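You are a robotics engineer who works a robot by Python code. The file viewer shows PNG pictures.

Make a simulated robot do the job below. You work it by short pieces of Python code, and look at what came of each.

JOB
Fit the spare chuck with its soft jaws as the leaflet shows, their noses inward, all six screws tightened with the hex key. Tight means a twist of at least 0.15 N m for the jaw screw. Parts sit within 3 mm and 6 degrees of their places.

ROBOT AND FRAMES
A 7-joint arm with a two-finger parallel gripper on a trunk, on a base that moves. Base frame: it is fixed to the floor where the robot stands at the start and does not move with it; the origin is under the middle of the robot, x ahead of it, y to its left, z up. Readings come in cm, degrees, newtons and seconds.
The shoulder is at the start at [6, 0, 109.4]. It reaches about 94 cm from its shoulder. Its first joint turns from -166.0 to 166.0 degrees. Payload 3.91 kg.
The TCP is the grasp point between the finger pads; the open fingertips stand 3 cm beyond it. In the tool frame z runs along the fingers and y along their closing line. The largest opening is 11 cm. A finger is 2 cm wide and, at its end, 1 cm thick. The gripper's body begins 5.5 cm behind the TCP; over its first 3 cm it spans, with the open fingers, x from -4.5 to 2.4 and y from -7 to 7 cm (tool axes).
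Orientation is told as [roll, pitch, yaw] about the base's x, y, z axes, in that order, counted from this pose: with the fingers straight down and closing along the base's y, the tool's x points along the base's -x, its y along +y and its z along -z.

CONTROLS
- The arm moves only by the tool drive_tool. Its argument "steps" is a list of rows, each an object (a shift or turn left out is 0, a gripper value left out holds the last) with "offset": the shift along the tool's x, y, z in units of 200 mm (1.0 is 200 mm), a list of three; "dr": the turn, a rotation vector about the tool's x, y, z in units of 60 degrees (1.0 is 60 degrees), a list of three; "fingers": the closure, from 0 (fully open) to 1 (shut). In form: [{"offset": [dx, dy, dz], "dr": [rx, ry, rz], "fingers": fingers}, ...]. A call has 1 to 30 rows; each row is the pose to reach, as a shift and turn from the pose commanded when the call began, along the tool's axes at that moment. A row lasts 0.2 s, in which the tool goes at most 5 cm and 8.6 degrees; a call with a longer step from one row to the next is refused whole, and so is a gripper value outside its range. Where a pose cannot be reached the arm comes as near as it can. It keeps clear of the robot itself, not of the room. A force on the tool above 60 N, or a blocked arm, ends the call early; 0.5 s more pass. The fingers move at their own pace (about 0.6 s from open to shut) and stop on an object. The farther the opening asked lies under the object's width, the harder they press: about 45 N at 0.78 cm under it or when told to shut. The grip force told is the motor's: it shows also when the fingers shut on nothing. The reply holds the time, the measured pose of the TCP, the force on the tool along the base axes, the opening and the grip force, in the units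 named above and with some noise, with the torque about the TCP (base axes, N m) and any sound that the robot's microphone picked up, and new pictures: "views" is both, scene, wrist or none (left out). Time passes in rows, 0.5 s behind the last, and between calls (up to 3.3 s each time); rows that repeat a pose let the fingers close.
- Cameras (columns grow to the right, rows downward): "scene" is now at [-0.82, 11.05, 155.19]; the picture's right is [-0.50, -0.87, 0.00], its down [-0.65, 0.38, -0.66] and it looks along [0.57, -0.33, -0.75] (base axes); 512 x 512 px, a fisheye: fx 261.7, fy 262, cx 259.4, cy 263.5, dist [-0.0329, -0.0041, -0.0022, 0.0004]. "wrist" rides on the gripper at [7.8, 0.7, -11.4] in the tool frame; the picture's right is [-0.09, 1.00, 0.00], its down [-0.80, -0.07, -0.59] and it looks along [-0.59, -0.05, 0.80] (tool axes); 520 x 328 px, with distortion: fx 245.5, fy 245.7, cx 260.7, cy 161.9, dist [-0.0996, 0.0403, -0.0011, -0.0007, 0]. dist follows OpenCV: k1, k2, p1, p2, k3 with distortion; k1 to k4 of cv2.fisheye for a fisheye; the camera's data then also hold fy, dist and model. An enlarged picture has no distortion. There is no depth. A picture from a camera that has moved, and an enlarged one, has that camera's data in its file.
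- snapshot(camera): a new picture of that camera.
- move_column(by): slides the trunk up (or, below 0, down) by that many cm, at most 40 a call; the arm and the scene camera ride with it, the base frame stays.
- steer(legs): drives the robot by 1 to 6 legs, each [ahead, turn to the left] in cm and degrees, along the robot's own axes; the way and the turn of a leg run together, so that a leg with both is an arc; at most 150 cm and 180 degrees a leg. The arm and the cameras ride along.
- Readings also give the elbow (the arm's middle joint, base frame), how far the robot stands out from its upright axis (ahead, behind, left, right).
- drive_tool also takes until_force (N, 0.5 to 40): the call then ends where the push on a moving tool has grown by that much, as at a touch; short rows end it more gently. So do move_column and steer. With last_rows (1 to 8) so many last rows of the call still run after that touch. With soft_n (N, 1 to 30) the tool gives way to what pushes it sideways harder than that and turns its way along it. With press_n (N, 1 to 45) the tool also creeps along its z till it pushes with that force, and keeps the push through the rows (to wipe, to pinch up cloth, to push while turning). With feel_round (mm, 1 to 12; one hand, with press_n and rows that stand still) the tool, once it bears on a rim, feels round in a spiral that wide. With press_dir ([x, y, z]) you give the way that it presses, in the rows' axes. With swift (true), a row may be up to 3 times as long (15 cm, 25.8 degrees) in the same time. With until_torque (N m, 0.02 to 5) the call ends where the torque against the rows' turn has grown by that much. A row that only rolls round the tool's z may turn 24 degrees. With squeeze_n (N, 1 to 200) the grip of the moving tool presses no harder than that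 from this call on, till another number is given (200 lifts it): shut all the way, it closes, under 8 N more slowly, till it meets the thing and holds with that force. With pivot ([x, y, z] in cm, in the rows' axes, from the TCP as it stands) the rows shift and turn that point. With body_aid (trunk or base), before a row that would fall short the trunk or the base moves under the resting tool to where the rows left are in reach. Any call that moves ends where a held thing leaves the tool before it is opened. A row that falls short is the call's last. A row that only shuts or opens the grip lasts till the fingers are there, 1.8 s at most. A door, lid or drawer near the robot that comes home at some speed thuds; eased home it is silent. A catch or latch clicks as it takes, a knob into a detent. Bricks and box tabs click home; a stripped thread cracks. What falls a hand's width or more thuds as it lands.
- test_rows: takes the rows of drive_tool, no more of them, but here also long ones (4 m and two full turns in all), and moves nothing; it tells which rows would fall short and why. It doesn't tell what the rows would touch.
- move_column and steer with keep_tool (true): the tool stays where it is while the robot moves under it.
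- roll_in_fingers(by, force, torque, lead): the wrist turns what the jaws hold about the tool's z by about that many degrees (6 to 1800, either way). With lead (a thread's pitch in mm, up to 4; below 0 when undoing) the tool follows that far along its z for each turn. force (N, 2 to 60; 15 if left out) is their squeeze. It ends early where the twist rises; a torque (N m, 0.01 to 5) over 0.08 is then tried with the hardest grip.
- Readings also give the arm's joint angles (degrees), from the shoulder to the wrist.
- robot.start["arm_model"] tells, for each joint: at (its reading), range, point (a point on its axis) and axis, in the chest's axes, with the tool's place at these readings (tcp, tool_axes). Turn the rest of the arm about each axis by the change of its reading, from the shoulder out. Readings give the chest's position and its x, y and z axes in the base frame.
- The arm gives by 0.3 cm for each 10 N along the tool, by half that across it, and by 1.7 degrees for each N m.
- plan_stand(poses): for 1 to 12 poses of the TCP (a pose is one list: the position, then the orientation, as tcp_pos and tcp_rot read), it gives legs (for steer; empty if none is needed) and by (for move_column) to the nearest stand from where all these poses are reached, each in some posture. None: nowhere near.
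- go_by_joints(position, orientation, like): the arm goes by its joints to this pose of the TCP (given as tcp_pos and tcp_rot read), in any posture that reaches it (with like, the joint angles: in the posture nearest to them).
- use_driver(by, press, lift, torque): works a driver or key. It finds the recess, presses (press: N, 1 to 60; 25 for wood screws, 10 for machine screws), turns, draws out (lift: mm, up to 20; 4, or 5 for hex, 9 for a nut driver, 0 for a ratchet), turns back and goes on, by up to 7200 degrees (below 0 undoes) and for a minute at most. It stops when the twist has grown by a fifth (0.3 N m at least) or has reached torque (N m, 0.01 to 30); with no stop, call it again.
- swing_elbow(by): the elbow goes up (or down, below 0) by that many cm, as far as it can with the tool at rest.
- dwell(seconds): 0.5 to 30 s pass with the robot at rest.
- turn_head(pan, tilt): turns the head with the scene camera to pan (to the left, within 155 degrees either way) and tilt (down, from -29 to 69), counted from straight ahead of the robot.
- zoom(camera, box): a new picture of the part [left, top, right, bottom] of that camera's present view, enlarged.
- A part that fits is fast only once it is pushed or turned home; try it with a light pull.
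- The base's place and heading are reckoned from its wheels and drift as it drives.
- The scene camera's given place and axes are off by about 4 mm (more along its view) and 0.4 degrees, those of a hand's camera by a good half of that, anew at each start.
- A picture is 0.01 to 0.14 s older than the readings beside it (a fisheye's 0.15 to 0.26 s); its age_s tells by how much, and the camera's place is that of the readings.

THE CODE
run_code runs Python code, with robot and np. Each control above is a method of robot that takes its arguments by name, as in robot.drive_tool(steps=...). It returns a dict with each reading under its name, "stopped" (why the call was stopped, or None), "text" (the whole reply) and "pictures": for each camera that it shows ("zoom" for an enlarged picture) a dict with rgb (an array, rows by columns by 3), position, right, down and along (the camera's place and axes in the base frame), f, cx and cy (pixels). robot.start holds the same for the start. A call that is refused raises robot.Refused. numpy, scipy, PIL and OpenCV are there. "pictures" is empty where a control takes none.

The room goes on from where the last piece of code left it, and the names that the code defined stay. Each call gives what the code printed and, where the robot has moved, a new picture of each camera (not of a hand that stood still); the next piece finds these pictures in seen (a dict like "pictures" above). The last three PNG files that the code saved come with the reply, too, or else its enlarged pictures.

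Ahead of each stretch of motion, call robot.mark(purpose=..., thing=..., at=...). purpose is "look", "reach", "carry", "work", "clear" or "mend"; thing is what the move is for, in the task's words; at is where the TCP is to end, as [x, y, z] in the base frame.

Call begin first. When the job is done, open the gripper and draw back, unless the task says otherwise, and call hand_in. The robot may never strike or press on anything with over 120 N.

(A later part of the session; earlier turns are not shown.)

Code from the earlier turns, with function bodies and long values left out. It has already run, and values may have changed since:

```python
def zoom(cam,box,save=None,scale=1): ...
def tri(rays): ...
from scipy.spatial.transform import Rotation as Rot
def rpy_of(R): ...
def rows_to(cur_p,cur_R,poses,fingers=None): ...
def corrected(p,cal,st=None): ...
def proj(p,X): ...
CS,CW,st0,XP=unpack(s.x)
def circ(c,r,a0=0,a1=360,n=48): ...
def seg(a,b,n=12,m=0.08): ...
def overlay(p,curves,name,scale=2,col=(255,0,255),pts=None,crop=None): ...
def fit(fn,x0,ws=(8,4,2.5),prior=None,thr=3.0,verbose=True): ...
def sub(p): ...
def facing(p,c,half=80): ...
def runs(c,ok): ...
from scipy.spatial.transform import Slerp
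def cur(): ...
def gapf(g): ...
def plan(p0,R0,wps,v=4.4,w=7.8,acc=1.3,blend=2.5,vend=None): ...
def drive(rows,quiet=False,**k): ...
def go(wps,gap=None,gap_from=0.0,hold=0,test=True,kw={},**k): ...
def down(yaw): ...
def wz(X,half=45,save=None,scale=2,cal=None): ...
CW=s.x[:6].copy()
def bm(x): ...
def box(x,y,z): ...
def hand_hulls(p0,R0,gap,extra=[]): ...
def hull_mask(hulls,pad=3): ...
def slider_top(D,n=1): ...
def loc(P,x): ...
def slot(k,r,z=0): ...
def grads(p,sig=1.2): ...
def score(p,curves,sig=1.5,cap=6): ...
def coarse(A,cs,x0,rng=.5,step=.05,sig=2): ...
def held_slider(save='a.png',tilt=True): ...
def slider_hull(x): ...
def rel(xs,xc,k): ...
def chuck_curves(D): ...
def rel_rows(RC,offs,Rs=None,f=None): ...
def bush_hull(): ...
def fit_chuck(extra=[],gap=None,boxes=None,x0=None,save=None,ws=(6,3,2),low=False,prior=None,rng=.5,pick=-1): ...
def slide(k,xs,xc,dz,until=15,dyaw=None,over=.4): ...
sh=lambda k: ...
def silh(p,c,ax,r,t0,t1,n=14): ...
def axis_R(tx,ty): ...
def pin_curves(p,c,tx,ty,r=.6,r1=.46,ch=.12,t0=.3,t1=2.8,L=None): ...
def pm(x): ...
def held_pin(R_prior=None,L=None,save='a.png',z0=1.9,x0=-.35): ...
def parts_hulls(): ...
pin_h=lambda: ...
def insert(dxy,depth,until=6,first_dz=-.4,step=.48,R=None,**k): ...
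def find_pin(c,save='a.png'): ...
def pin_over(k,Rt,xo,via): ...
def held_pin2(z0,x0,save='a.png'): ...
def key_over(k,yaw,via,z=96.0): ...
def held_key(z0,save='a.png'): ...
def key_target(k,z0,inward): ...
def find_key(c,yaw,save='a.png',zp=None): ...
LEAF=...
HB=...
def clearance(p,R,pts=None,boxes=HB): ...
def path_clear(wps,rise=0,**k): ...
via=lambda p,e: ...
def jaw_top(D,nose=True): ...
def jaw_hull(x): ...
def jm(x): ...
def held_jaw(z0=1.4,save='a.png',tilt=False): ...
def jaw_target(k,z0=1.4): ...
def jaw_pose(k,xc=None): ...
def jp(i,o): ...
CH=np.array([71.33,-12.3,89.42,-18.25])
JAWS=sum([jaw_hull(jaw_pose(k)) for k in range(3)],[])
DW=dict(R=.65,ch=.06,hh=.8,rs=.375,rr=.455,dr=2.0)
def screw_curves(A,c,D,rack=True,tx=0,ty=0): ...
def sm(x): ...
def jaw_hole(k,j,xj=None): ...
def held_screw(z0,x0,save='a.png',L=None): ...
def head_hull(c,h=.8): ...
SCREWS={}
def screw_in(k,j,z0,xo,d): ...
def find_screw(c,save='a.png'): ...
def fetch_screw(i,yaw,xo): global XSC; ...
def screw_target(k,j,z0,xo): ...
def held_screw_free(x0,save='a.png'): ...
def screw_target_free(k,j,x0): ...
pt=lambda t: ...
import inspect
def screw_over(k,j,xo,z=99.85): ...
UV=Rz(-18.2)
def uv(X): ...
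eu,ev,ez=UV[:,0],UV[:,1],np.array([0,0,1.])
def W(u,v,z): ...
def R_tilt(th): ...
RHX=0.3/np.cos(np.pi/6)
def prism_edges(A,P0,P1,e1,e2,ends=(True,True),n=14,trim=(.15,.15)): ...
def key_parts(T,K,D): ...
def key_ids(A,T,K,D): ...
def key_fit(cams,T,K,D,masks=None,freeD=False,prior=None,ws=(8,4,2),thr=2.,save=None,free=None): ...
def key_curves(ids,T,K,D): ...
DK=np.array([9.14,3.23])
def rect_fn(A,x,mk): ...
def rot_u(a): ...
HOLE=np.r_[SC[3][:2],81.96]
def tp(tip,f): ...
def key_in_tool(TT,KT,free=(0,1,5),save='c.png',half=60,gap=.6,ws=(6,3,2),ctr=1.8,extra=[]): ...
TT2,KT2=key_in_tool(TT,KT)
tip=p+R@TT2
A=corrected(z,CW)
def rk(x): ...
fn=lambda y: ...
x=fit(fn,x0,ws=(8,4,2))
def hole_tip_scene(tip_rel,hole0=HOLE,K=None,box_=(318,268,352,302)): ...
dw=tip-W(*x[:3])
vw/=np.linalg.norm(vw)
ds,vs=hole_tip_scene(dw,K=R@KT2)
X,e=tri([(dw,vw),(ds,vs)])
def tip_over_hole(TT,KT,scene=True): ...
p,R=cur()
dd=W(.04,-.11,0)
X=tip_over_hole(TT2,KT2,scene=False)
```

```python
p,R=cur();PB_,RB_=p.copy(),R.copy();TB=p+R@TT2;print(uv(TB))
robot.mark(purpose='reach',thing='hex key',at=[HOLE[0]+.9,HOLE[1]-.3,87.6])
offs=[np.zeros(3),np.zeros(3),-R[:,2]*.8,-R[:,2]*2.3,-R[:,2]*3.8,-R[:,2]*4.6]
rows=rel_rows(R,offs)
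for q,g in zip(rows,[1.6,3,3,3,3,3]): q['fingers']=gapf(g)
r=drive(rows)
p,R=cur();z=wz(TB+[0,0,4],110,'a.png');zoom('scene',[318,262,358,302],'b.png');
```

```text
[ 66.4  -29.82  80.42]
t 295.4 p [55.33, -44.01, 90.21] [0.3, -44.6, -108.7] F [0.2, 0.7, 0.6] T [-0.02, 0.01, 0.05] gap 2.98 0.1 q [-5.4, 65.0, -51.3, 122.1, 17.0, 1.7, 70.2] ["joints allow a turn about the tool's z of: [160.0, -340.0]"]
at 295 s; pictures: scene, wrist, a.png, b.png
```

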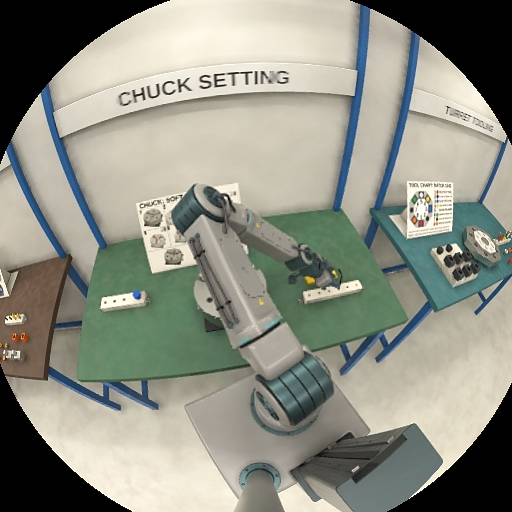

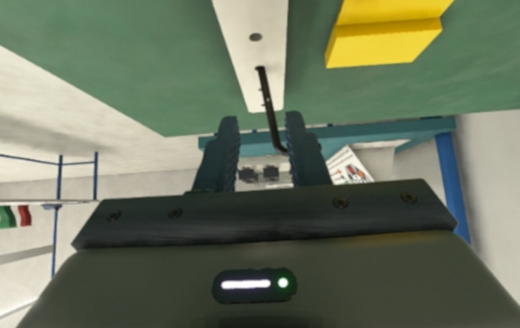

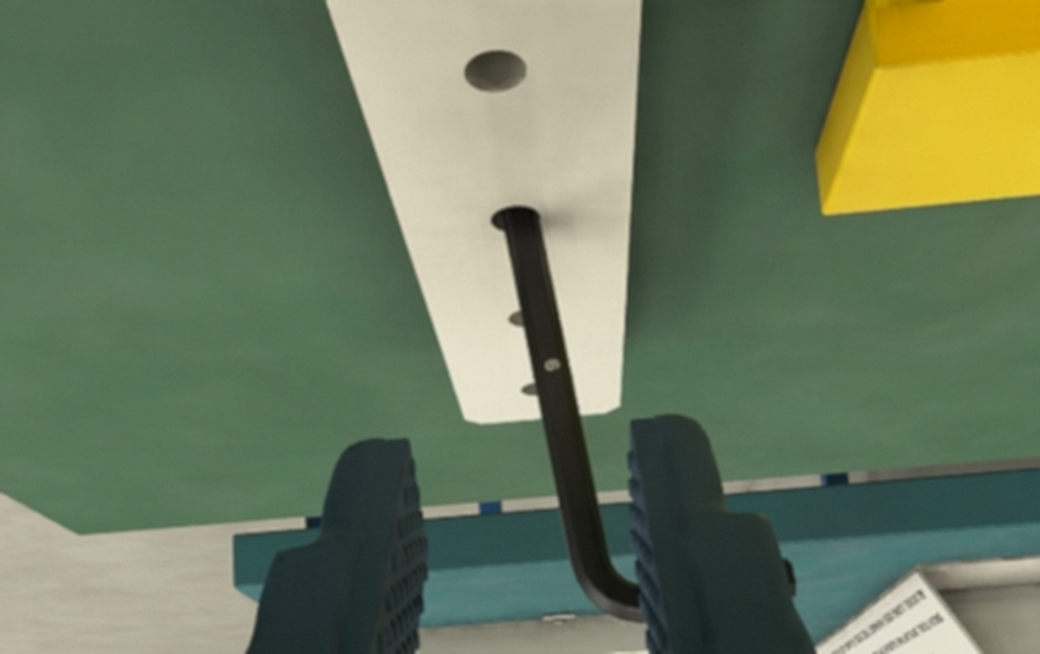

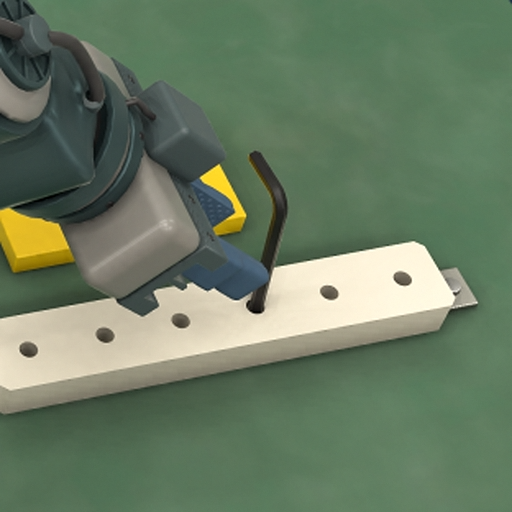

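```python
def rack_tie_scene(box_=(318,266,354,302),holes=(-2,-1,1,2)):
    zs=zoom('scene',list(box_));S=corrected(sub(zs),CS)
    f=lambda y:[(S,[circ(W(y[0],y[1]+4*i,81.96),.453,n=24) for i in holes])]
    y0=uv(HOLE)[:2];best=max((score(S,f(y0+[a,b])[0][1],3),a,b) for a in np.arange(-1,1.01,.1) for b in np.arange(-1,1.01,.1))
    y=fit(f,y0+best[1:],ws=(4,2));S['position']=S['position']+HOLE-W(y[0],y[1],81.96);return S
S=rack_tie_scene()
p,R=cur();A=corrected(wz(TB+[0,0,4],110),CW)
a0=np.array(np.sin(np.radians(7.5))*eu+np.cos(np.radians(7.5))*ez);b0=np.cross(ev,a0);KS=np.stack([a0,b0,np.cross(a0,b0)],1);TS=HOLE-eu*.1-ez*1.72
kh=np.r_[circ(TS+a0*1.7,.4,n=12),circ(TS+a0*9,.4,n=12)];mk=hull_mask([kh]+hand_hulls(p,R,3),pad=2)
x0=np.r_[uv(HOLE)];best=max((score(A,rk(np.r_[x0+[a,b,c],2.07])[:2],3),a,b,c) for a in np.arange(-.4,.41,.1) for b in np.arange(-.5,.51,.1) for c in np.arange(-.3,.31,.06));x0+=best[1:]
sel=[(i,a,b) for i,k in enumerate(rk(np.r_[x0,2.07])) for a,b in runs(k,mk(A,k))]
fn=lambda y:(lambda al:[(A,[al[i][a:b] for i,a,b in sel])])(rk(np.r_[y,2.072]))
x=fit(fn,x0,ws=(8,4,2));sh=HOLE-W(*x);print('wrist shift',uv(sh));A['position']=A['position']+sh
hm=hull_mask(hand_hulls(p+sh,R,3),pad=1)
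mA=lambda A_,c:hm(A_,c)&(c[:,2]>82.3);mS=lambda A_,c:hm(A_,c)&(c[:,2]>82.6)
TS2,KS2,_=key_fit([A,S],TS,KS,DK,masks=[mA,mS],ws=(10,5,2.5),save=['a.png','b.png'],prior=[.1,.2,.2,10,5,5]);print(uv(TS2),UV.T@KS2,np.degrees(np.arcsin(UV.T@KS2[:,0])))
```

```text
fit [66.25, -29.448] sd [0.008, 0.008] n 96 96 med 0.3
fit [66.472, -29.748, 82.173] sd [0.004, 0.029, 0.021] n 75 75 med 0.18
wrist shift [-0.1   0.29 -0.21]
fit [-0.004, -0.035, 0.024, -3.303, -0.429, -0.358] sd [0.026, 0.032, 0.117, 0.88, 0.948, 0.337] n 96 96 med 0.53
[ 66.24 -29.44  80.24] [[ 0.12  0.99  0.06]
 [ 0.01 -0.06  1.  ]
 [ 0.99 -0.12 -0.01]] [ 7.15  0.44 82.83]
at 295 s; pictures: a.png, b.png
```

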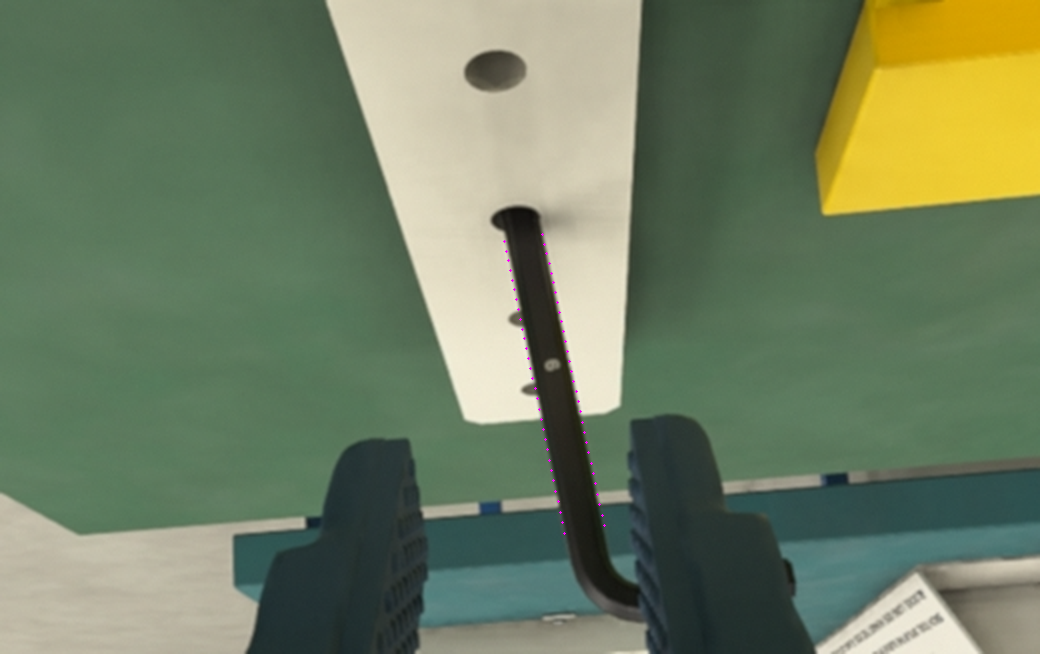

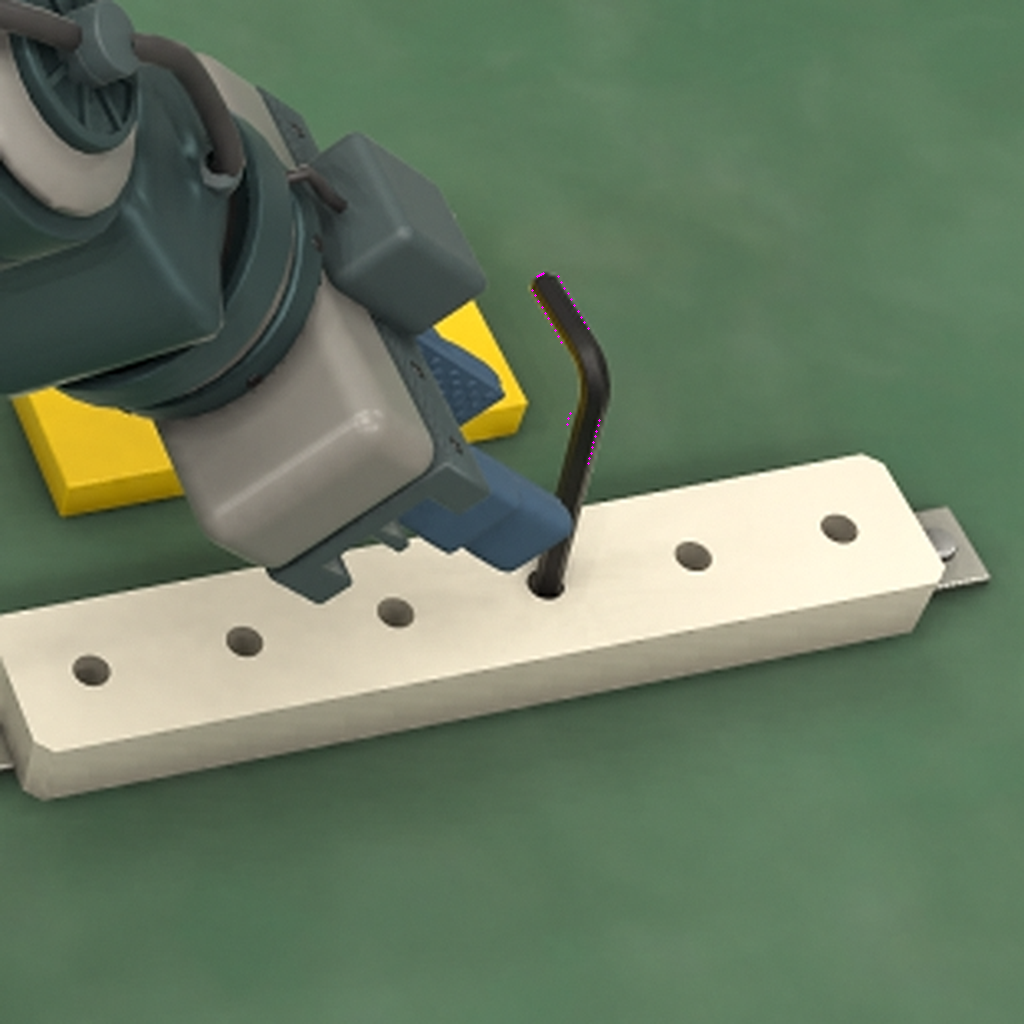

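```python
TS,KS=TS2,KS2
a_,b_,n_=KS.T;RC=np.stack([-b_,np.cross(-a_,-b_),-a_],1);ZK=7.35;pc=TS+a_*ZK;print(rpy_of(RC),pc)
KP=np.r_[[TS+a_*t for t in np.linspace(1.7,9.14,20)],[TS+a_*9.14+b_*t for t in np.linspace(0,3.23,10)]]
def fing(g): return [((-1.2,1.2),(g/2,g/2+2),(-5.5,3)),((-1.2,1.2),(-g/2-2,-g/2),(-5.5,3)),((-7,2.6),(-7.2,7.2),(-12.5,-5.5)),HB[3]]
p,R=cur();sl=Slerp([0,1],Rot.from_matrix([R,RC]));Rf=lambda f:sl([f]).as_matrix()[0]
wp=[(p+W(0,.6,3.2),Rf(.2)),(pc+a_*7.2+ev*1.2,Rf(.7)),(pc+a_*6.2,RC),(pc+a_*1.2,RC)]
poses,u=plan(p,R,wp,blend=2.5);print(len(poses),np.round([clearance(a,b,KP-sh,fing(3)).min() for a,b in poses],2))
print(robot.test_rows(steps=rows_to(p,R,poses))['text'])
```

```text
[ -0.85   7.12 -21.53] [ 54.62 -48.89  87.53]
18 [2.24 2.46 2.99 3.82 3.59 3.11 2.77 2.55 2.42 2.39 2.37 2.14 1.94 1.79 1.29 1.22 1.22 1.22]
every row is in reach
at 295 s; pictures: scene, wrist
```

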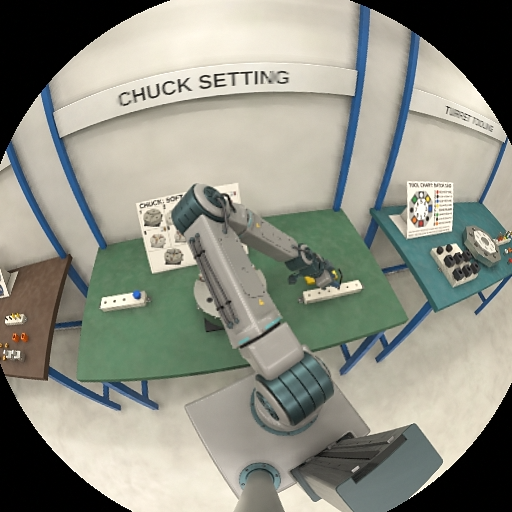

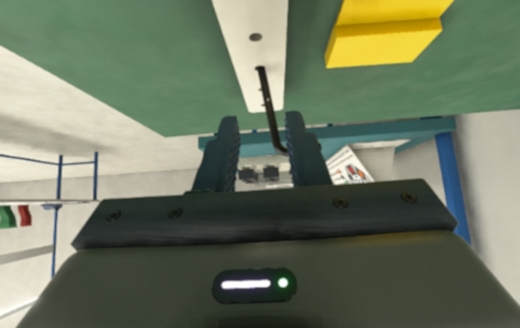

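```python
r=go(wp,blend=2.5,hold=1)
def rack_from_above(gap=3,holes=(-2,-1,0,1,2),save='a.png',extra=[]):
    p,R=cur();mk=hull_mask(hand_hulls(p,R,gap,extra),pad=2)
    cams=[corrected(sub(zoom('wrist',b)),CW) for b in([110,30,300,150],[230,30,420,150])]
    def cs(x):
        c=W(*x[:3]);Rr=Rot.from_rotvec(np.radians(x[3:6])).as_matrix()
        k=[circ(ev*4*i,.453,n=24) for i in holes]+[seg(-eu*2.072+ev*11,-eu*2.072-ev*9,40)-ez*2.1*0]
        return [c+q@Rr.T for q in k[:-1]]
    x0=np.r_[uv(HOLE),0,0,0]
    best=max((sum(score(A,cs(x0+[a,b,0,0,0,0]),3) for A in cams),a,b) for a in np.arange(-.6,.61,.06) for b in np.arange(-.6,.61,.06));x0[:2]+=best[1:]
    def ok(A,k):
        q=proj(A,k);H,Wd=A['rgb'].shape[:2];return mk(A,k)&(q[:,0]>8)&(q[:,0]<Wd-8)&(q[:,1]>8)&(q[:,1]<H-8)
    sel=[[(i,a,b) for i,k in enumerate(cs(x0)) for a,b in runs(k,ok(A,k))] for A in cams]
    fn=lambda y:(lambda al:[(A,[al[i][a:b] for i,a,b in s]) for A,s in zip(cams,sel)])(cs(np.r_[y[:3],0,0,y[3]]))
    x=fit(fn,x0[[0,1,2,5]],ws=(6,3,2));overlay(*fn(x)[0],save);return W(*x[:3]),x[3]
p,R=cur();print(p,rpy_of(R))
kh=np.r_[circ(TS+a_*1.7,.6,n=12),circ(TS+a_*9,.6,n=12)]
hh,yw=rack_from_above(extra=[kh]);print(uv(hh-HOLE),yw)
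Tk=TS+hh-HOLE;print('tip in tool',R.T@(Tk-p),R.T@KS)
z=wz(Tk+a_*4.5,70);A=corrected(z,CW);overlay(A,key_curves(key_ids(A,Tk,KS,DK),Tk,KS,DK),'b.png')
```

```text
t 299.4 p [54.7, -49.03, 88.42] [-0.7, 7.4, -21.4] F [0.1, -0.2, 0.6] T [-0.02, 0.02, 0.02] gap 2.98 0.0 q [64.1, 50.8, 11.1, 98.5, -21.7, 38.9, -17.5] ["joints allow a turn about the tool's z of: [250.0, -180.0]"]
[ 54.79 -48.93  88.62] [ -0.81   7.23 -21.55]
fit [66.584, -29.494, 82.029, 0.035] sd [0.005, 0.004, 0.011, 0.035] n 96 96 med 0.24
[ 0.21 -0.03  0.07] 0.03484718263565793
tip in tool [-0.18 -0.04  8.36] [[ 0. -1.  0.]
 [ 0.  0.  1.]
 [-1. -0.  0.]]
at 299 s; pictures: scene, wrist, a.png, b.png
```

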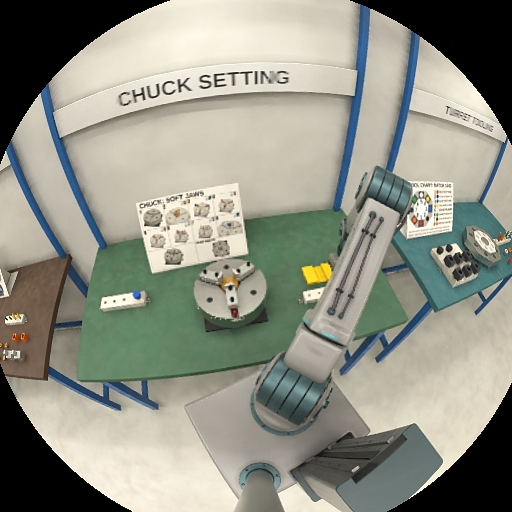

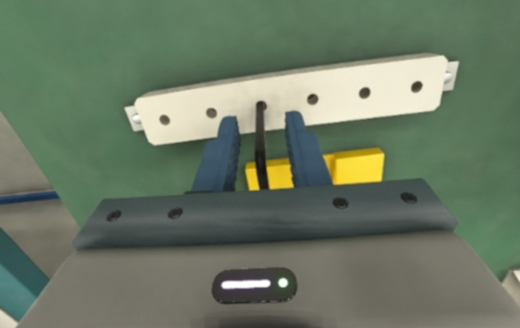

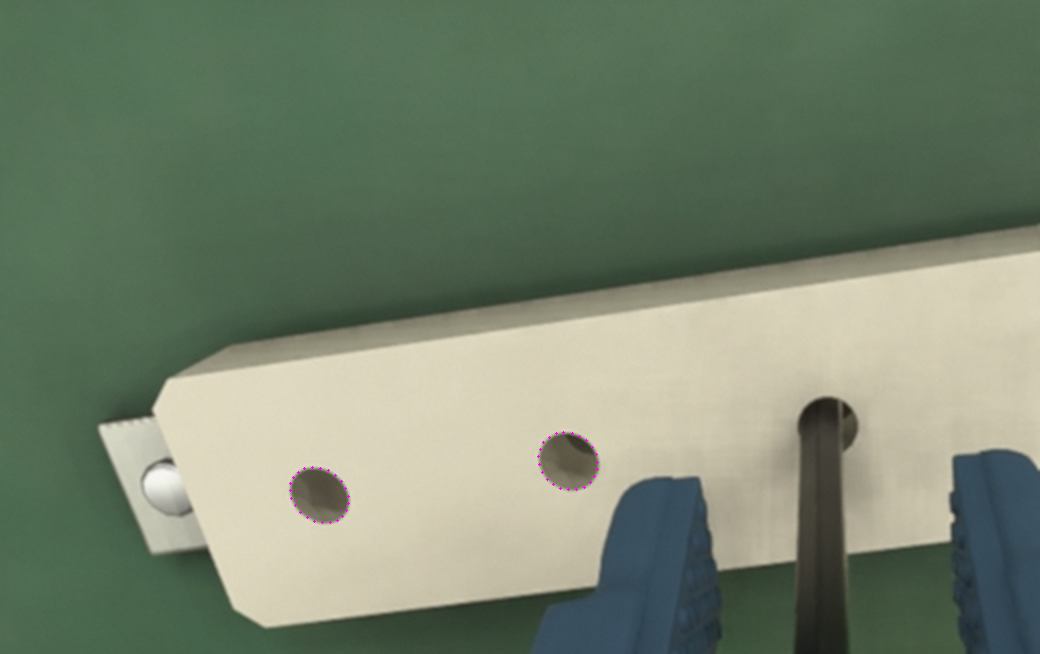

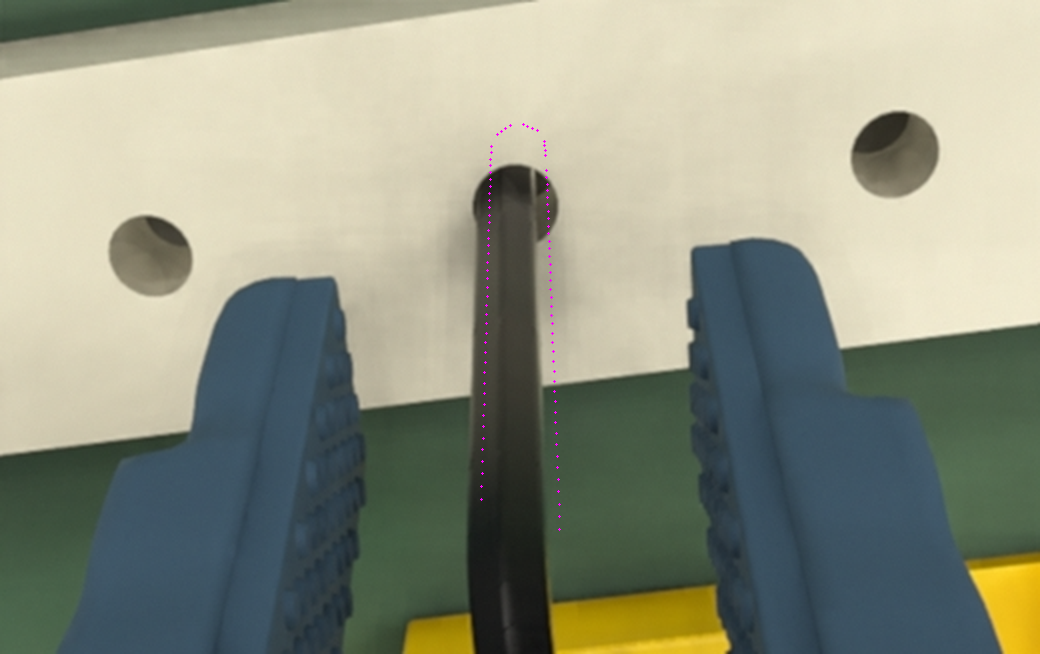

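```python
def key_standing(gap=3):
    p,R=cur();kh=np.r_[circ(TS+a_*1.7,.7,n=12),circ(TS+a_*9,.7,n=12)]
    hh,yw=rack_from_above(gap,extra=[kh]);Tk=TS+hh-HOLE
    z=wz(Tk+a_*4.5,70);A=corrected(z,CW);hm=hull_mask(hand_hulls(p,R,gap),pad=1)
    T,K,_=key_fit([A],Tk,KS,DK,masks=[lambda A_,c:hm(A_,c)&(c[:,2]>hh[2]+.7)],free=[2,4],ws=(10,5,2.5),save=['b.png'])
    print('tip in tool',R.T@(T-p),'axis',np.degrees(R.T@K[:,0])[:2],rpy_of(R));return T,K
Tk,Kk=key_standing();TS=TS+(Tk-(TS+hh-HOLE));KS=Kk;a_,b_,n_=KS.T
p,R=cur();l=R.T@(Tk+a_*3.5-p)+[0,0,3.5-ZK];print(l)
dd=R@(l*[.85,.85,1])
r=drive(rel_rows(R,[dd*.4,dd*.8,dd]))
Tk,Kk=key_standing()
```

```text
fit [66.584, -29.494, 82.029, 0.036] sd [0.005, 0.004, 0.011, 0.035] n 96 96 med 0.24
fit [-0.133, -0.026] sd [0.012, 0.121] n 56 56 med 0.7
tip in tool [-0.18 -0.17  8.36] axis [0.11 0.07] [ -0.81   7.23 -21.55]
[-0.17 -0.17  1.01]
t 300.2 p [54.72, -49.07, 87.47] [-0.7, 7.4, -21.4] F [0.3, 0.2, -0.4] T [-0.02, 0.0, 0.03] gap 2.98 0.1 q [63.8, 52.0, 10.7, 98.1, -21.9, 38.1, -17.4] ["joints allow a turn about the tool's z of: [250.0, -180.0]"]
fit [66.604, -29.533, 81.991, -0.005] sd [0.004, 0.004, 0.01, 0.032] n 96 96 med 0.21
fit [-0.011, -0.144] sd [0.012, 0.12] n 56 56 med 0.75
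tip in tool [-0.01 -0.1   7.31] axis [0.09 0.28] [ -0.75   7.21 -21.58]
at 300 s; pictures: scene, wrist, a.png, b.png
```

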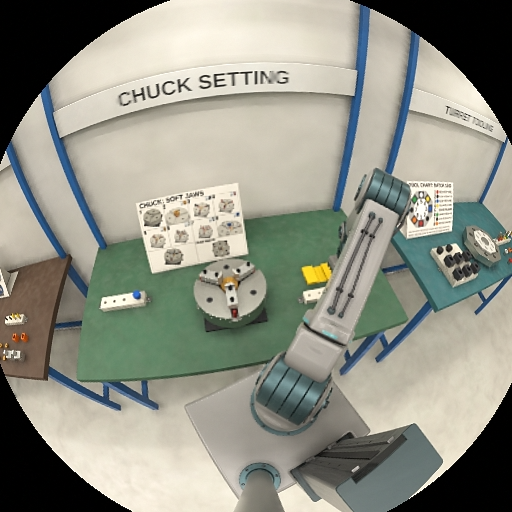

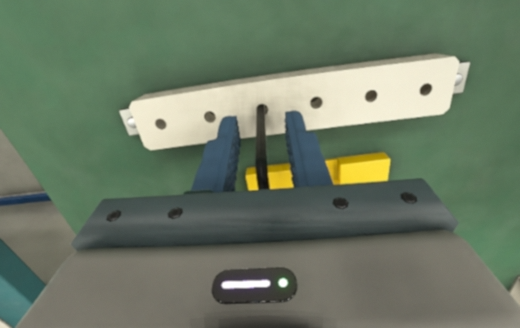

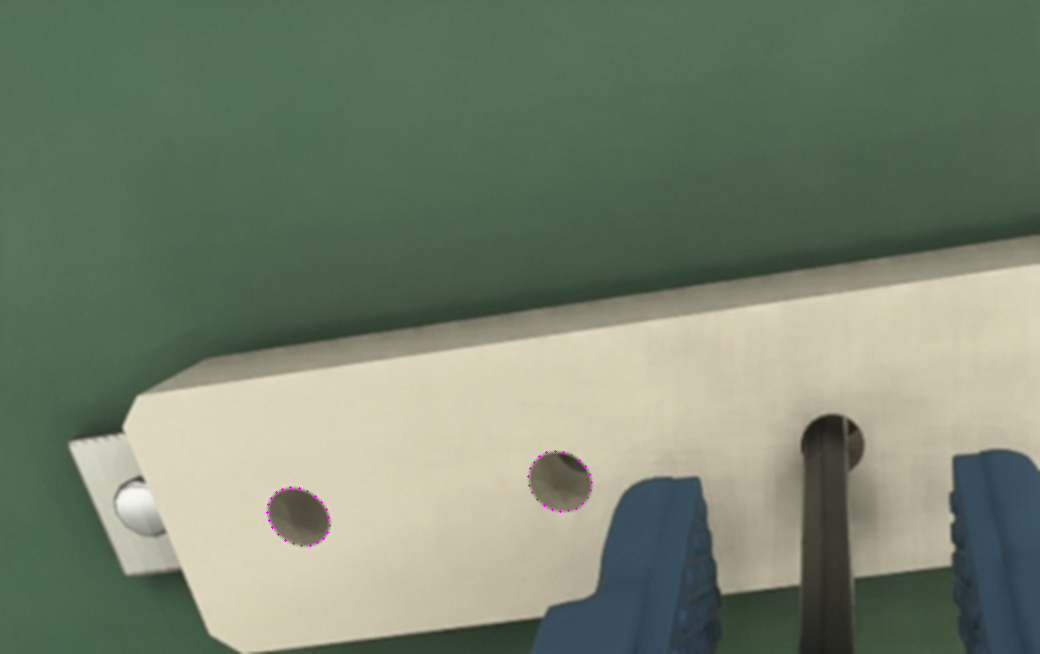

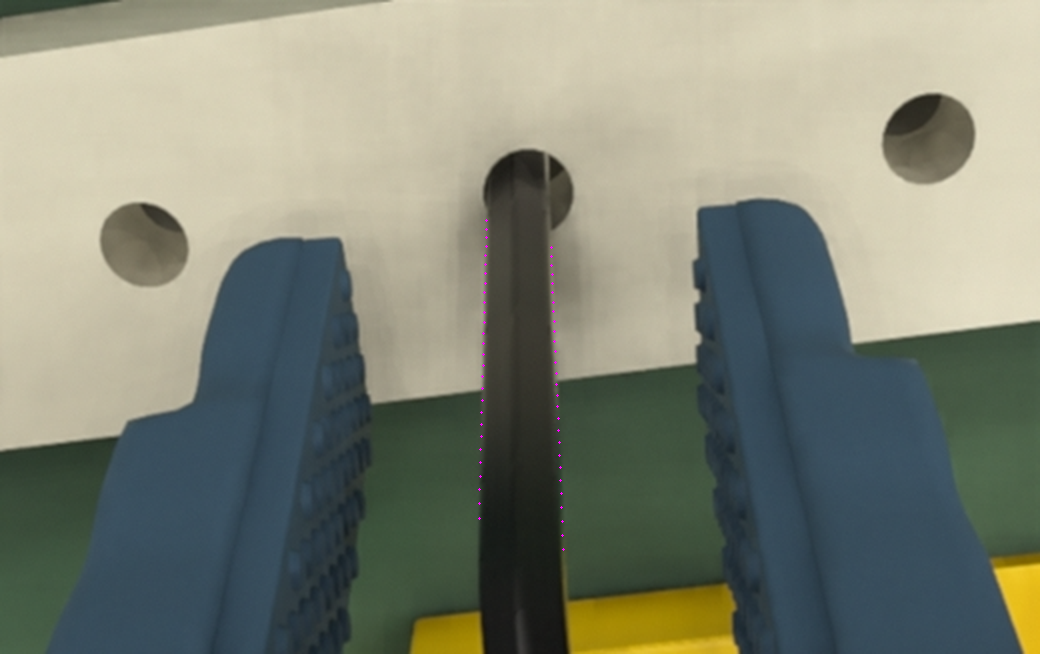

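```python
r=drive([dict(fingers=gapf(1.0)),dict(fingers=1.0)],squeeze_n=200)
Tk,Kk=key_standing(gap=.55)
```

```text
t 301.6 p [54.7, -49.1, 87.51] [-0.8, 7.3, -21.7] F [-0.8, 0.5, -0.2] T [-0.01, -0.02, -0.03] gap 0.55 45.1 q [63.9, 52.0, 10.8, 98.0, -21.8, 38.2, -17.4] ['mean force: [0.02, 0.14, 0.16]', "joints allow a turn about the tool's z of: [250.0, -180.0]"]
fit [66.6, -29.526, 81.991, -0.009] sd [0.004, 0.004, 0.01, 0.032] n 96 96 med 0.21
Traceback (most recent call last):
  File "code132", line 5, in key_standing
    T,K,_=key_fit([A],Tk,KS,DK,masks=[lambda A_,c:hm(A_,c)&(c[:,2]>hh[2]+.7)],free=[2,4],ws=(10,5,2.5),save=['b.png'])
          ~~~~~~~^^^^^^^^^^^^^^^^^^^^^^^^^^^^^^^^^^^^^^^^^^^^^^^^^^^^^^^^^^^^^^^^^^^^^^^^^^^^^^^^^^^^^^^^^^^^^^^^^^^^^
  File "code118", line 43, in key_fit
    y=fit(fn,x0[free],ws=ws,thr=thr,prior=prior)
  File "code15", line 60, in fit
    s=least_squares(r,x,loss='cauchy',f_scale=max(w/4,0.6));x=s.x
  File "code15", line 59, in r
    return np.concatenate(o)
           ~~~~~~~~~~~~~~^^^
ValueError: need at least one array to concatenate
at 302 s; pictures: scene, wrist, a.png
```

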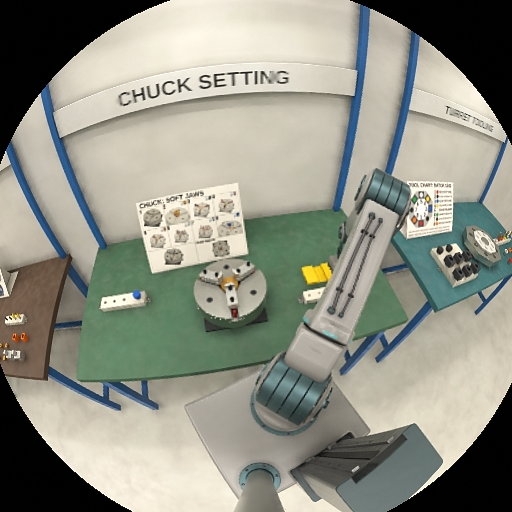

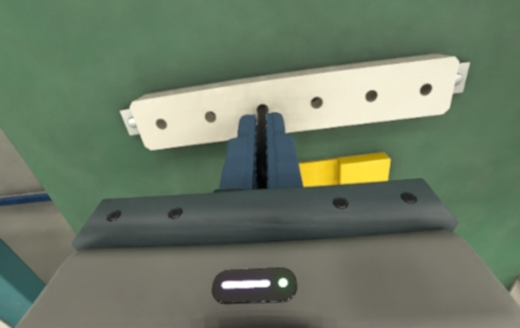

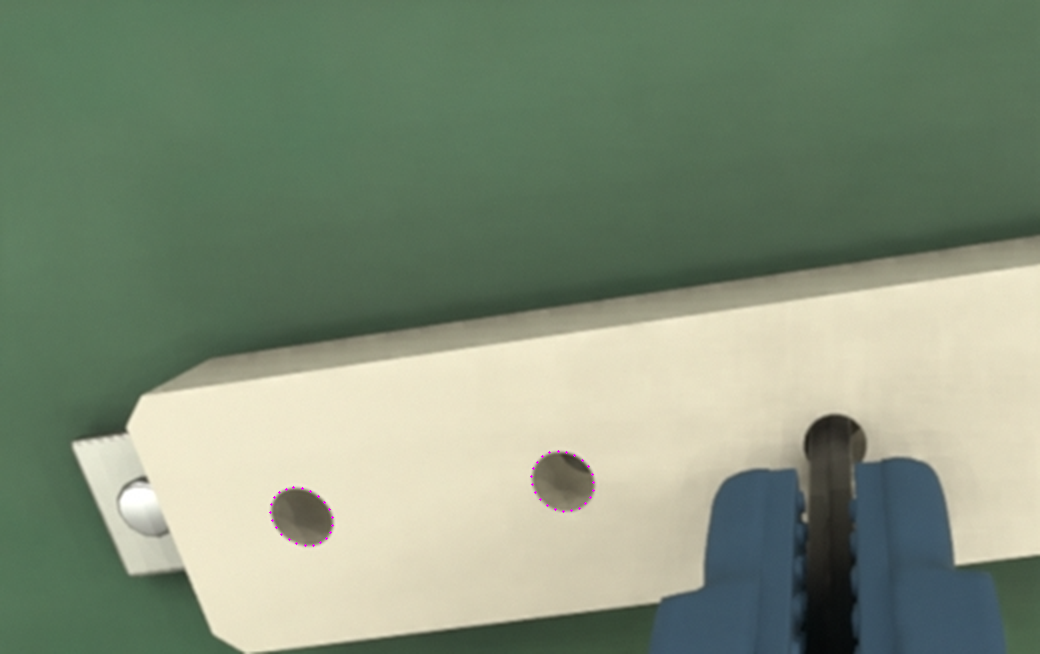

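```python
PC_,RC_=cur()
for k in range(3):
    for j in(1,-1):
        h=jaw_hole(k,j);pp=np.r_[h[:2],100.6]
        print(k,j,h,np.min([clearance(pp,down(y)) for y in range(0,360,15)],0))
print(LEAF.min(0),LEAF.max(0));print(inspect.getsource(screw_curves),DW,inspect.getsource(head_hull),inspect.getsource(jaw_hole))
```

```text
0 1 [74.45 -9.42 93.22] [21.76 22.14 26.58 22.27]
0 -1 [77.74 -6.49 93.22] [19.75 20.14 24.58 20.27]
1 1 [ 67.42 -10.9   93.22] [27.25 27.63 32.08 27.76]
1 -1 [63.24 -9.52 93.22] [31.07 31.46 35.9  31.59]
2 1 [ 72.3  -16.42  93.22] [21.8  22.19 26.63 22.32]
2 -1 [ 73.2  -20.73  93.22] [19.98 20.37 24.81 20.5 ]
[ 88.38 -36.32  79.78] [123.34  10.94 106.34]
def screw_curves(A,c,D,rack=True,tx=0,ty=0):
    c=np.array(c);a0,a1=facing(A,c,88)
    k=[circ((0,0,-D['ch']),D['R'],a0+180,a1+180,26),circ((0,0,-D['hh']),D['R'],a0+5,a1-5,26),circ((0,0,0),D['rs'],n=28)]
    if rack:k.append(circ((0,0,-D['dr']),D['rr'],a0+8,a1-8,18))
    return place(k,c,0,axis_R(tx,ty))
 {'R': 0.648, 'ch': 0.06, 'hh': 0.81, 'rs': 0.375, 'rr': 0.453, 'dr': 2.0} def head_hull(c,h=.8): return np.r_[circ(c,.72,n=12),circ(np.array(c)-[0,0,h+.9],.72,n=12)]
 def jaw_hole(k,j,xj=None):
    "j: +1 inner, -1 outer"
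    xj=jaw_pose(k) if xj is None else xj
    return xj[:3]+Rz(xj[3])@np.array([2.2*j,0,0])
at 302 s; pictures: none, as the robot has not moved
```

```python
p,R=cur();TK=np.array([0,0,7.31]);KK=np.array([[0,-1,0],[0,0,1],[-1,0,0.]]);RD=down(-18.2)
e=np.r_[jaw_hole(2,-1)[:2],94.62+.8+7.31]
sl=Slerp([0,1],Rot.from_matrix([R,RD]));Rf=lambda f:sl([f]).as_matrix()[0]
wp=[(p-R[:,2]*3.5,R),(np.r_[(p*.8+e*.2)[:2],100],Rf(.6)),(np.r_[(p*.45+e*.55)[:2],105],RD),(e+[-.3,-.5,2.2],RD),(e,RD)]
poses,u=plan(p,R,wp,blend=1.5);print(np.round([R.T@(a+b@TK-p) for a,b in poses[:4]],2))
robot.mark(purpose='carry',thing='hex key',at=e.round(1).tolist())
r=go(wp,blend=1.5,hold=1)
p,R=cur();print(p,rpy_of(R));z=wz(p+R@TK,44,'a.png');zoom('scene',[215,235,275,295],'b.png');
```

```text
[[-0.    0.    6.51]
 [-0.    0.05  4.45]
 [-0.08  1.61  1.56]
 [-0.2   4.11 -1.93]]
t 304.7 p [73.08, -20.5, 102.61] [0.2, -0.1, -18.0] F [0.6, 0.6, 0.2] T [0.0, -0.01, 0.01] gap 0.55 44.8 q [34.7, 30.4, 21.0, 109.7, -15.4, 42.5, 12.8] ["joints allow a turn about the tool's z of: [220.0, -220.0]"]
[ 73.13 -20.58 102.53] [ -0.06  -0.2  -18.  ]
at 305 s; pictures: scene, wrist, a.png, b.png
```

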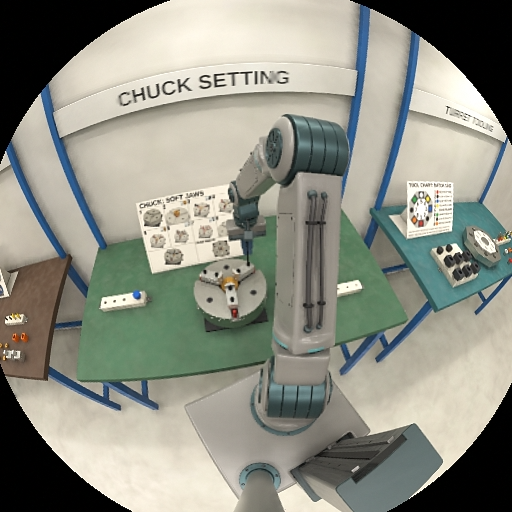

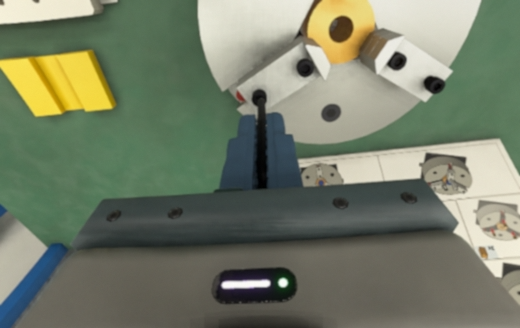

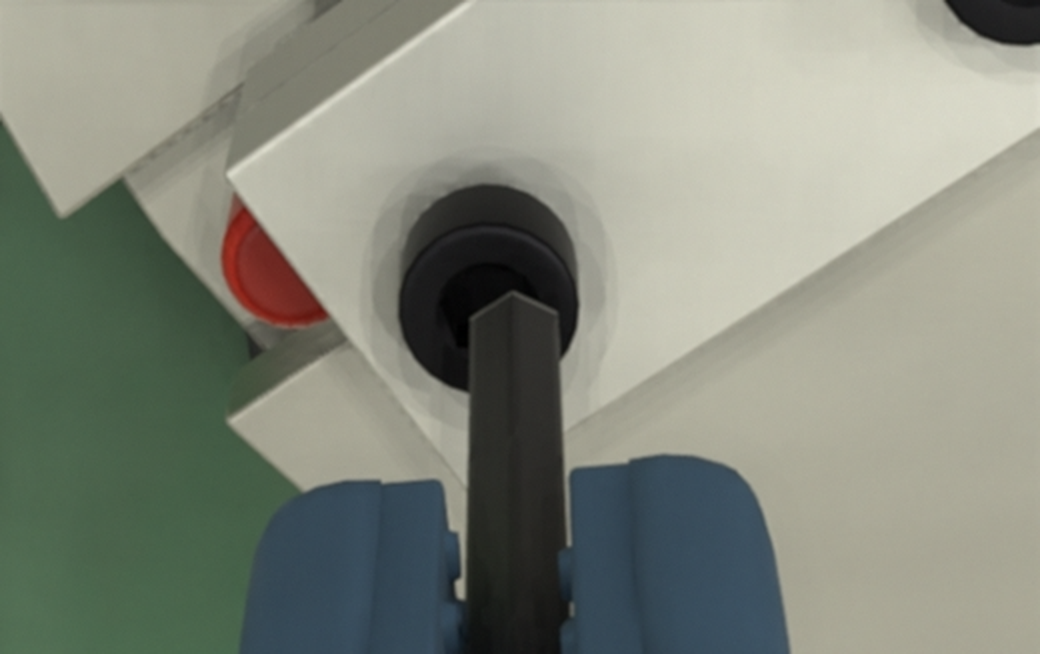

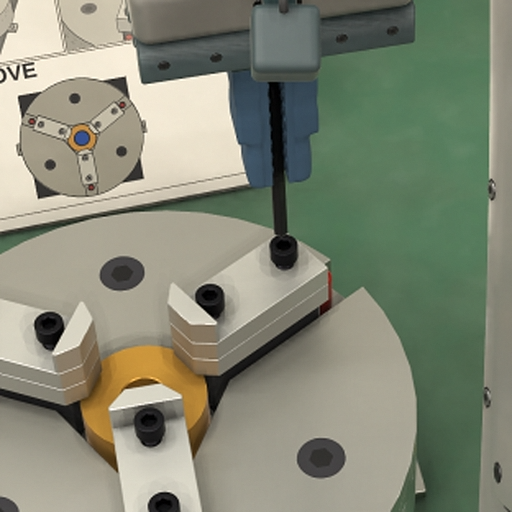

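```python
def key_tip(TK,save='c.png',ws=(5,3,2)):
    "tip in the tool frame, its z kept"
    p,R=cur();z=wz(p+R@(TK-[0,0,.5]),44);A=corrected(z,CW)
    def cs(x):
        T=p+R@np.array([x[0],x[1],TK[2]]);h=RHX*.985
        c=[R@np.array(v) for v in([h/2,-h*.866,0],[h,0,0],[h/2,h*.866,0])];up=R@np.array([0,np.radians(x[2]),-1.])
        return [seg(T+c[0]*.85+c[1]*.15,T+c[0]*.15+c[1]*.85,8),seg(T+c[2]*.85+c[1]*.15,T+c[2]*.15+c[1]*.85,8),seg(T+c[0]+up*.2,T+c[0]+up*2.4,14),seg(T+c[2]+up*.2,T+c[2]+up*2.4,14)]
    x0=np.r_[TK[:2],0.]
    best=max((score(A,cs(x0+[a,b,0])[2:],2),a,b) for a in [0] for b in np.arange(-.15,.151,.015));x0[:2]+=best[1:]
    best=max((score(A,cs(x0+[a,0,0])[:2],2),a) for a in np.arange(-.2,.21,.015));x0[0]+=best[1]
    x=fit(lambda x:[(A,cs(x))],x0,ws=ws,thr=1.0)
    if save: overlay(A,cs(x),save)
    return np.array([x[0],x[1],TK[2]])
def key_hulls(TK):
    p,R=cur();return [box((-.36,.36),(-.32,.32),(0,TK[2]))@R.T+p+R@np.r_[TK[:2],0]]
def head_at(k,j,TK,hgt=None,save='a.png',free_z=False):
    p,R=cur();kh=key_hulls(TK)
    xc=fit_chuck(parts_hulls()+JAWS+kh+[head_hull(jaw_hole(*kj)+[0,0,1.6]) for kj in SCREWS],boxes=([130,0,390,164],[260,0,520,164],[0,0,260,164]))
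    c=jaw_hole(k,j,jaw_pose(k,xc))+[0,0,SCREWS[(k,j)] if hgt is None else hgt]
    z=wz(c,44);A=corrected(z,CW);mk=hull_mask(hand_hulls(p,R,.55,kh),pad=2)
    def cs(x):
        a0,a1=facing(A,x,75);return screw_curves(A,x,DW,False)[:2]+[circ(np.array(x)-[0,0,.03],.62,a0,a1,20)]
    best=max((score(A,cs(c+[a,b,0]),2),a,b) for a in np.arange(-.4,.41,.04) for b in np.arange(-.4,.41,.04));c0=c+[best[1],best[2],0]
    sel=[(i,a,b) for i,q in enumerate(cs(c0)) for a,b in runs(q,mk(A,q))]
    fn=lambda y:(lambda al:[(A,[al[i][a:b] for i,a,b in sel])])(cs(np.r_[y,c[2]]))
    y=fit(fn,c0[:2],ws=(4,2),thr=1.0)
    if save: overlay(*fn(y)[0],save)
    h=np.r_[y,c[2]];tip=p+R@TK;print('head vs jaw model',(h-c)[:2],'head-tip',h-tip,'in tool',R.T@(h-tip));return h-tip
TK=key_tip(TK);print(TK)
d=head_at(2,-1,TK)
```

```text
fit [-0.035, -0.035, 0.376] sd [0.003, 0.005, 0.175] n 43 44 med 0.2
[-0.03 -0.04  7.31]
Traceback (most recent call last):
  File "code136", line 30, in <module>
    d=head_at(2,-1,TK)
  File "code136", line 18, in head_at
    xc=fit_chuck(parts_hulls()+JAWS+kh+[head_hull(jaw_hole(*kj)+[0,0,1.6]) for kj in SCREWS],boxes=([130,0,390,164],[260,0,520,164],[0,0,260,164]))
                 ~~~~~~~~~~~^^
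  File "code52", line 19, in parts_hulls
    def parts_hulls(): return [bush_hull()]+[h for k in range(3) for h in slider_hull(sh(k))]
                                                                                      ~~^^^
TypeError: 'numpy.ndarray' object is not callable
at 305 s; pictures: c.png
```

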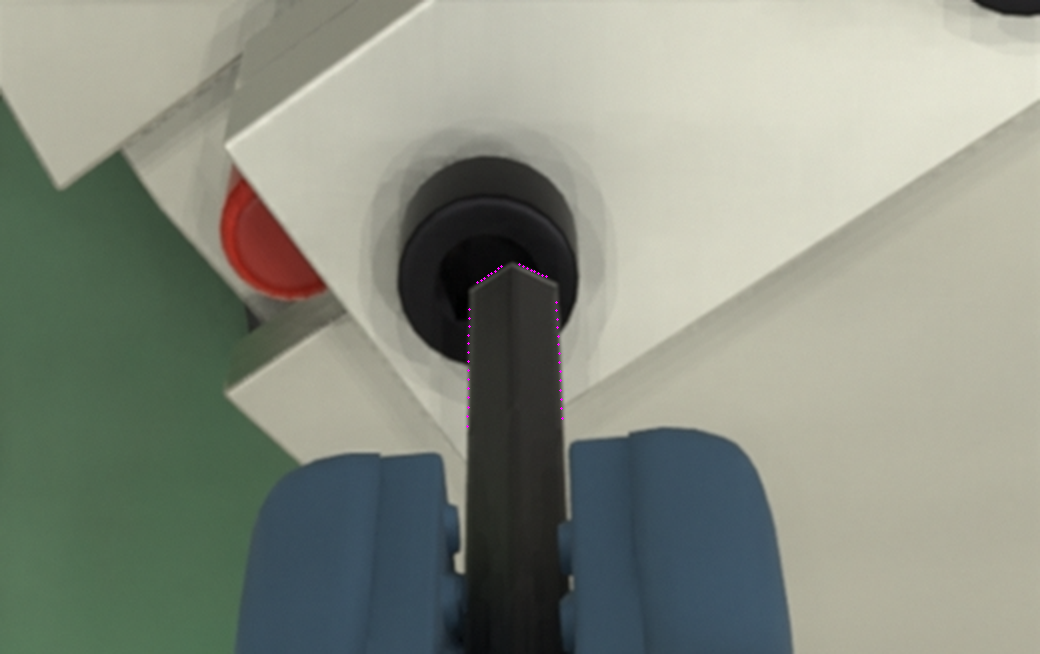

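```python
import linecache,re
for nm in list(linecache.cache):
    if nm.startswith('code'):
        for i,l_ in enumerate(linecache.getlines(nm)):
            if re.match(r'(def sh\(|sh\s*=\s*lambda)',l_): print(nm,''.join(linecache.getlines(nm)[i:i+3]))
defs=set()
for nm in list(linecache.cache):
    if nm.startswith('code'):
        for l_ in linecache.getlines(nm):
            m=re.match(r'def (\w+)\(',l_)
            if m: defs.add(m.group(1))
print([n for n in defs if not callable(globals().get(n))])
```

```text
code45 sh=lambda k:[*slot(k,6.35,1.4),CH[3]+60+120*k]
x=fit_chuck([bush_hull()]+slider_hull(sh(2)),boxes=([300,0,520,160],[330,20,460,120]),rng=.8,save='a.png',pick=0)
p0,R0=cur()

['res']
at 305 s; pictures: none, as the robot has not moved
```

```python
sh=lambda k:[*slot(k,6.35,1.4),CH[3]+60+120*k]
d=head_at(2,-1,TK)
```

```text
fit [71.4, -12.453, 89.291, -18.084] sd [0.008, 0.005, 0.011, 0.048] n 221 221 med 0.15
fit [73.209, -20.868] sd [0.002, 0.002] n 55 60 med 0.21
head vs jaw model [-0.08  0.01] head-tip [ 0.03 -0.23 -0.71] in tool [-0.1  -0.2   0.71]
at 305 s; pictures: a.png
```

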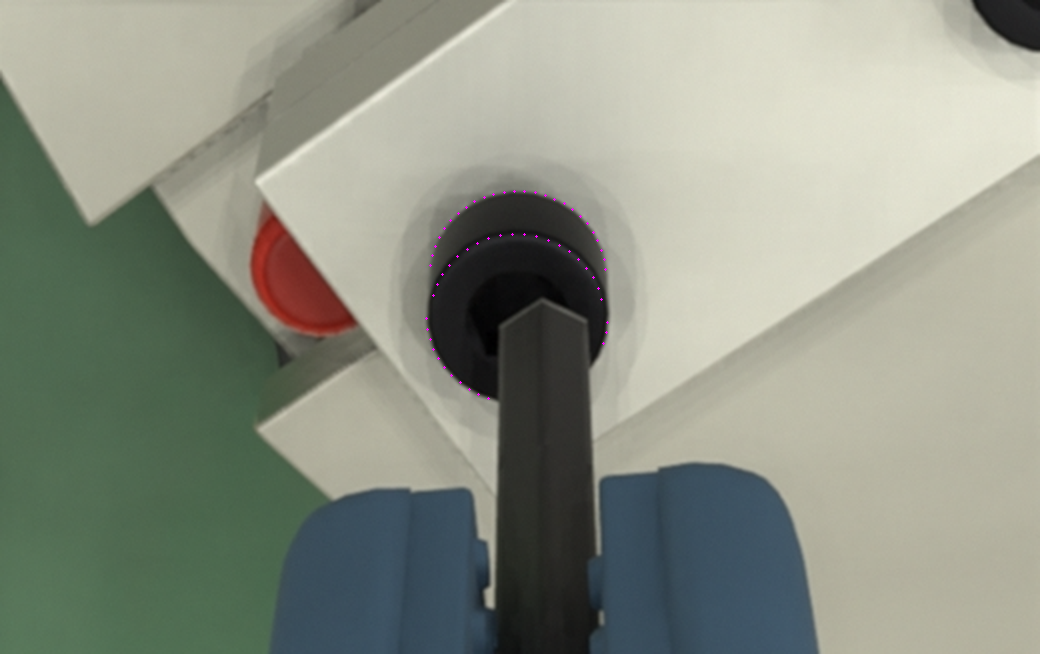

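```python
def centre_on(d,h=.5,g=.8):
    p,R=cur();dd=np.array([d[0]*g,d[1]*g,d[2]+h]);return drive(rel_rows(R,[dd*.5,dd]))
robot.mark(purpose='work',thing='jaw screw',at=[73.2,-20.8,100.9])
centre_on(d);d=head_at(2,-1,TK)
```

```text
t 305.4 p [73.01, -20.87, 102.4] [0.2, -0.2, -18.0] F [-0.5, -0.3, -0.3] T [0.02, 0.0, 0.0] gap 0.55 45.2 q [34.8, 30.7, 20.9, 109.6, -15.5, 42.4, 12.5] ["joints allow a turn about the tool's z of: [220.0, -220.0]"]
fit [71.296, -12.455, 89.387, -18.136] sd [0.008, 0.005, 0.011, 0.046] n 233 234 med 0.17
fit [73.106, -20.878] sd [0.002, 0.002] n 57 61 med 0.24
head vs jaw model [-0.07 -0.  ] head-tip [ 0.01  0.04 -0.53] in tool [-0.    0.04  0.53]
at 305 s; pictures: scene, wrist, a.png
```

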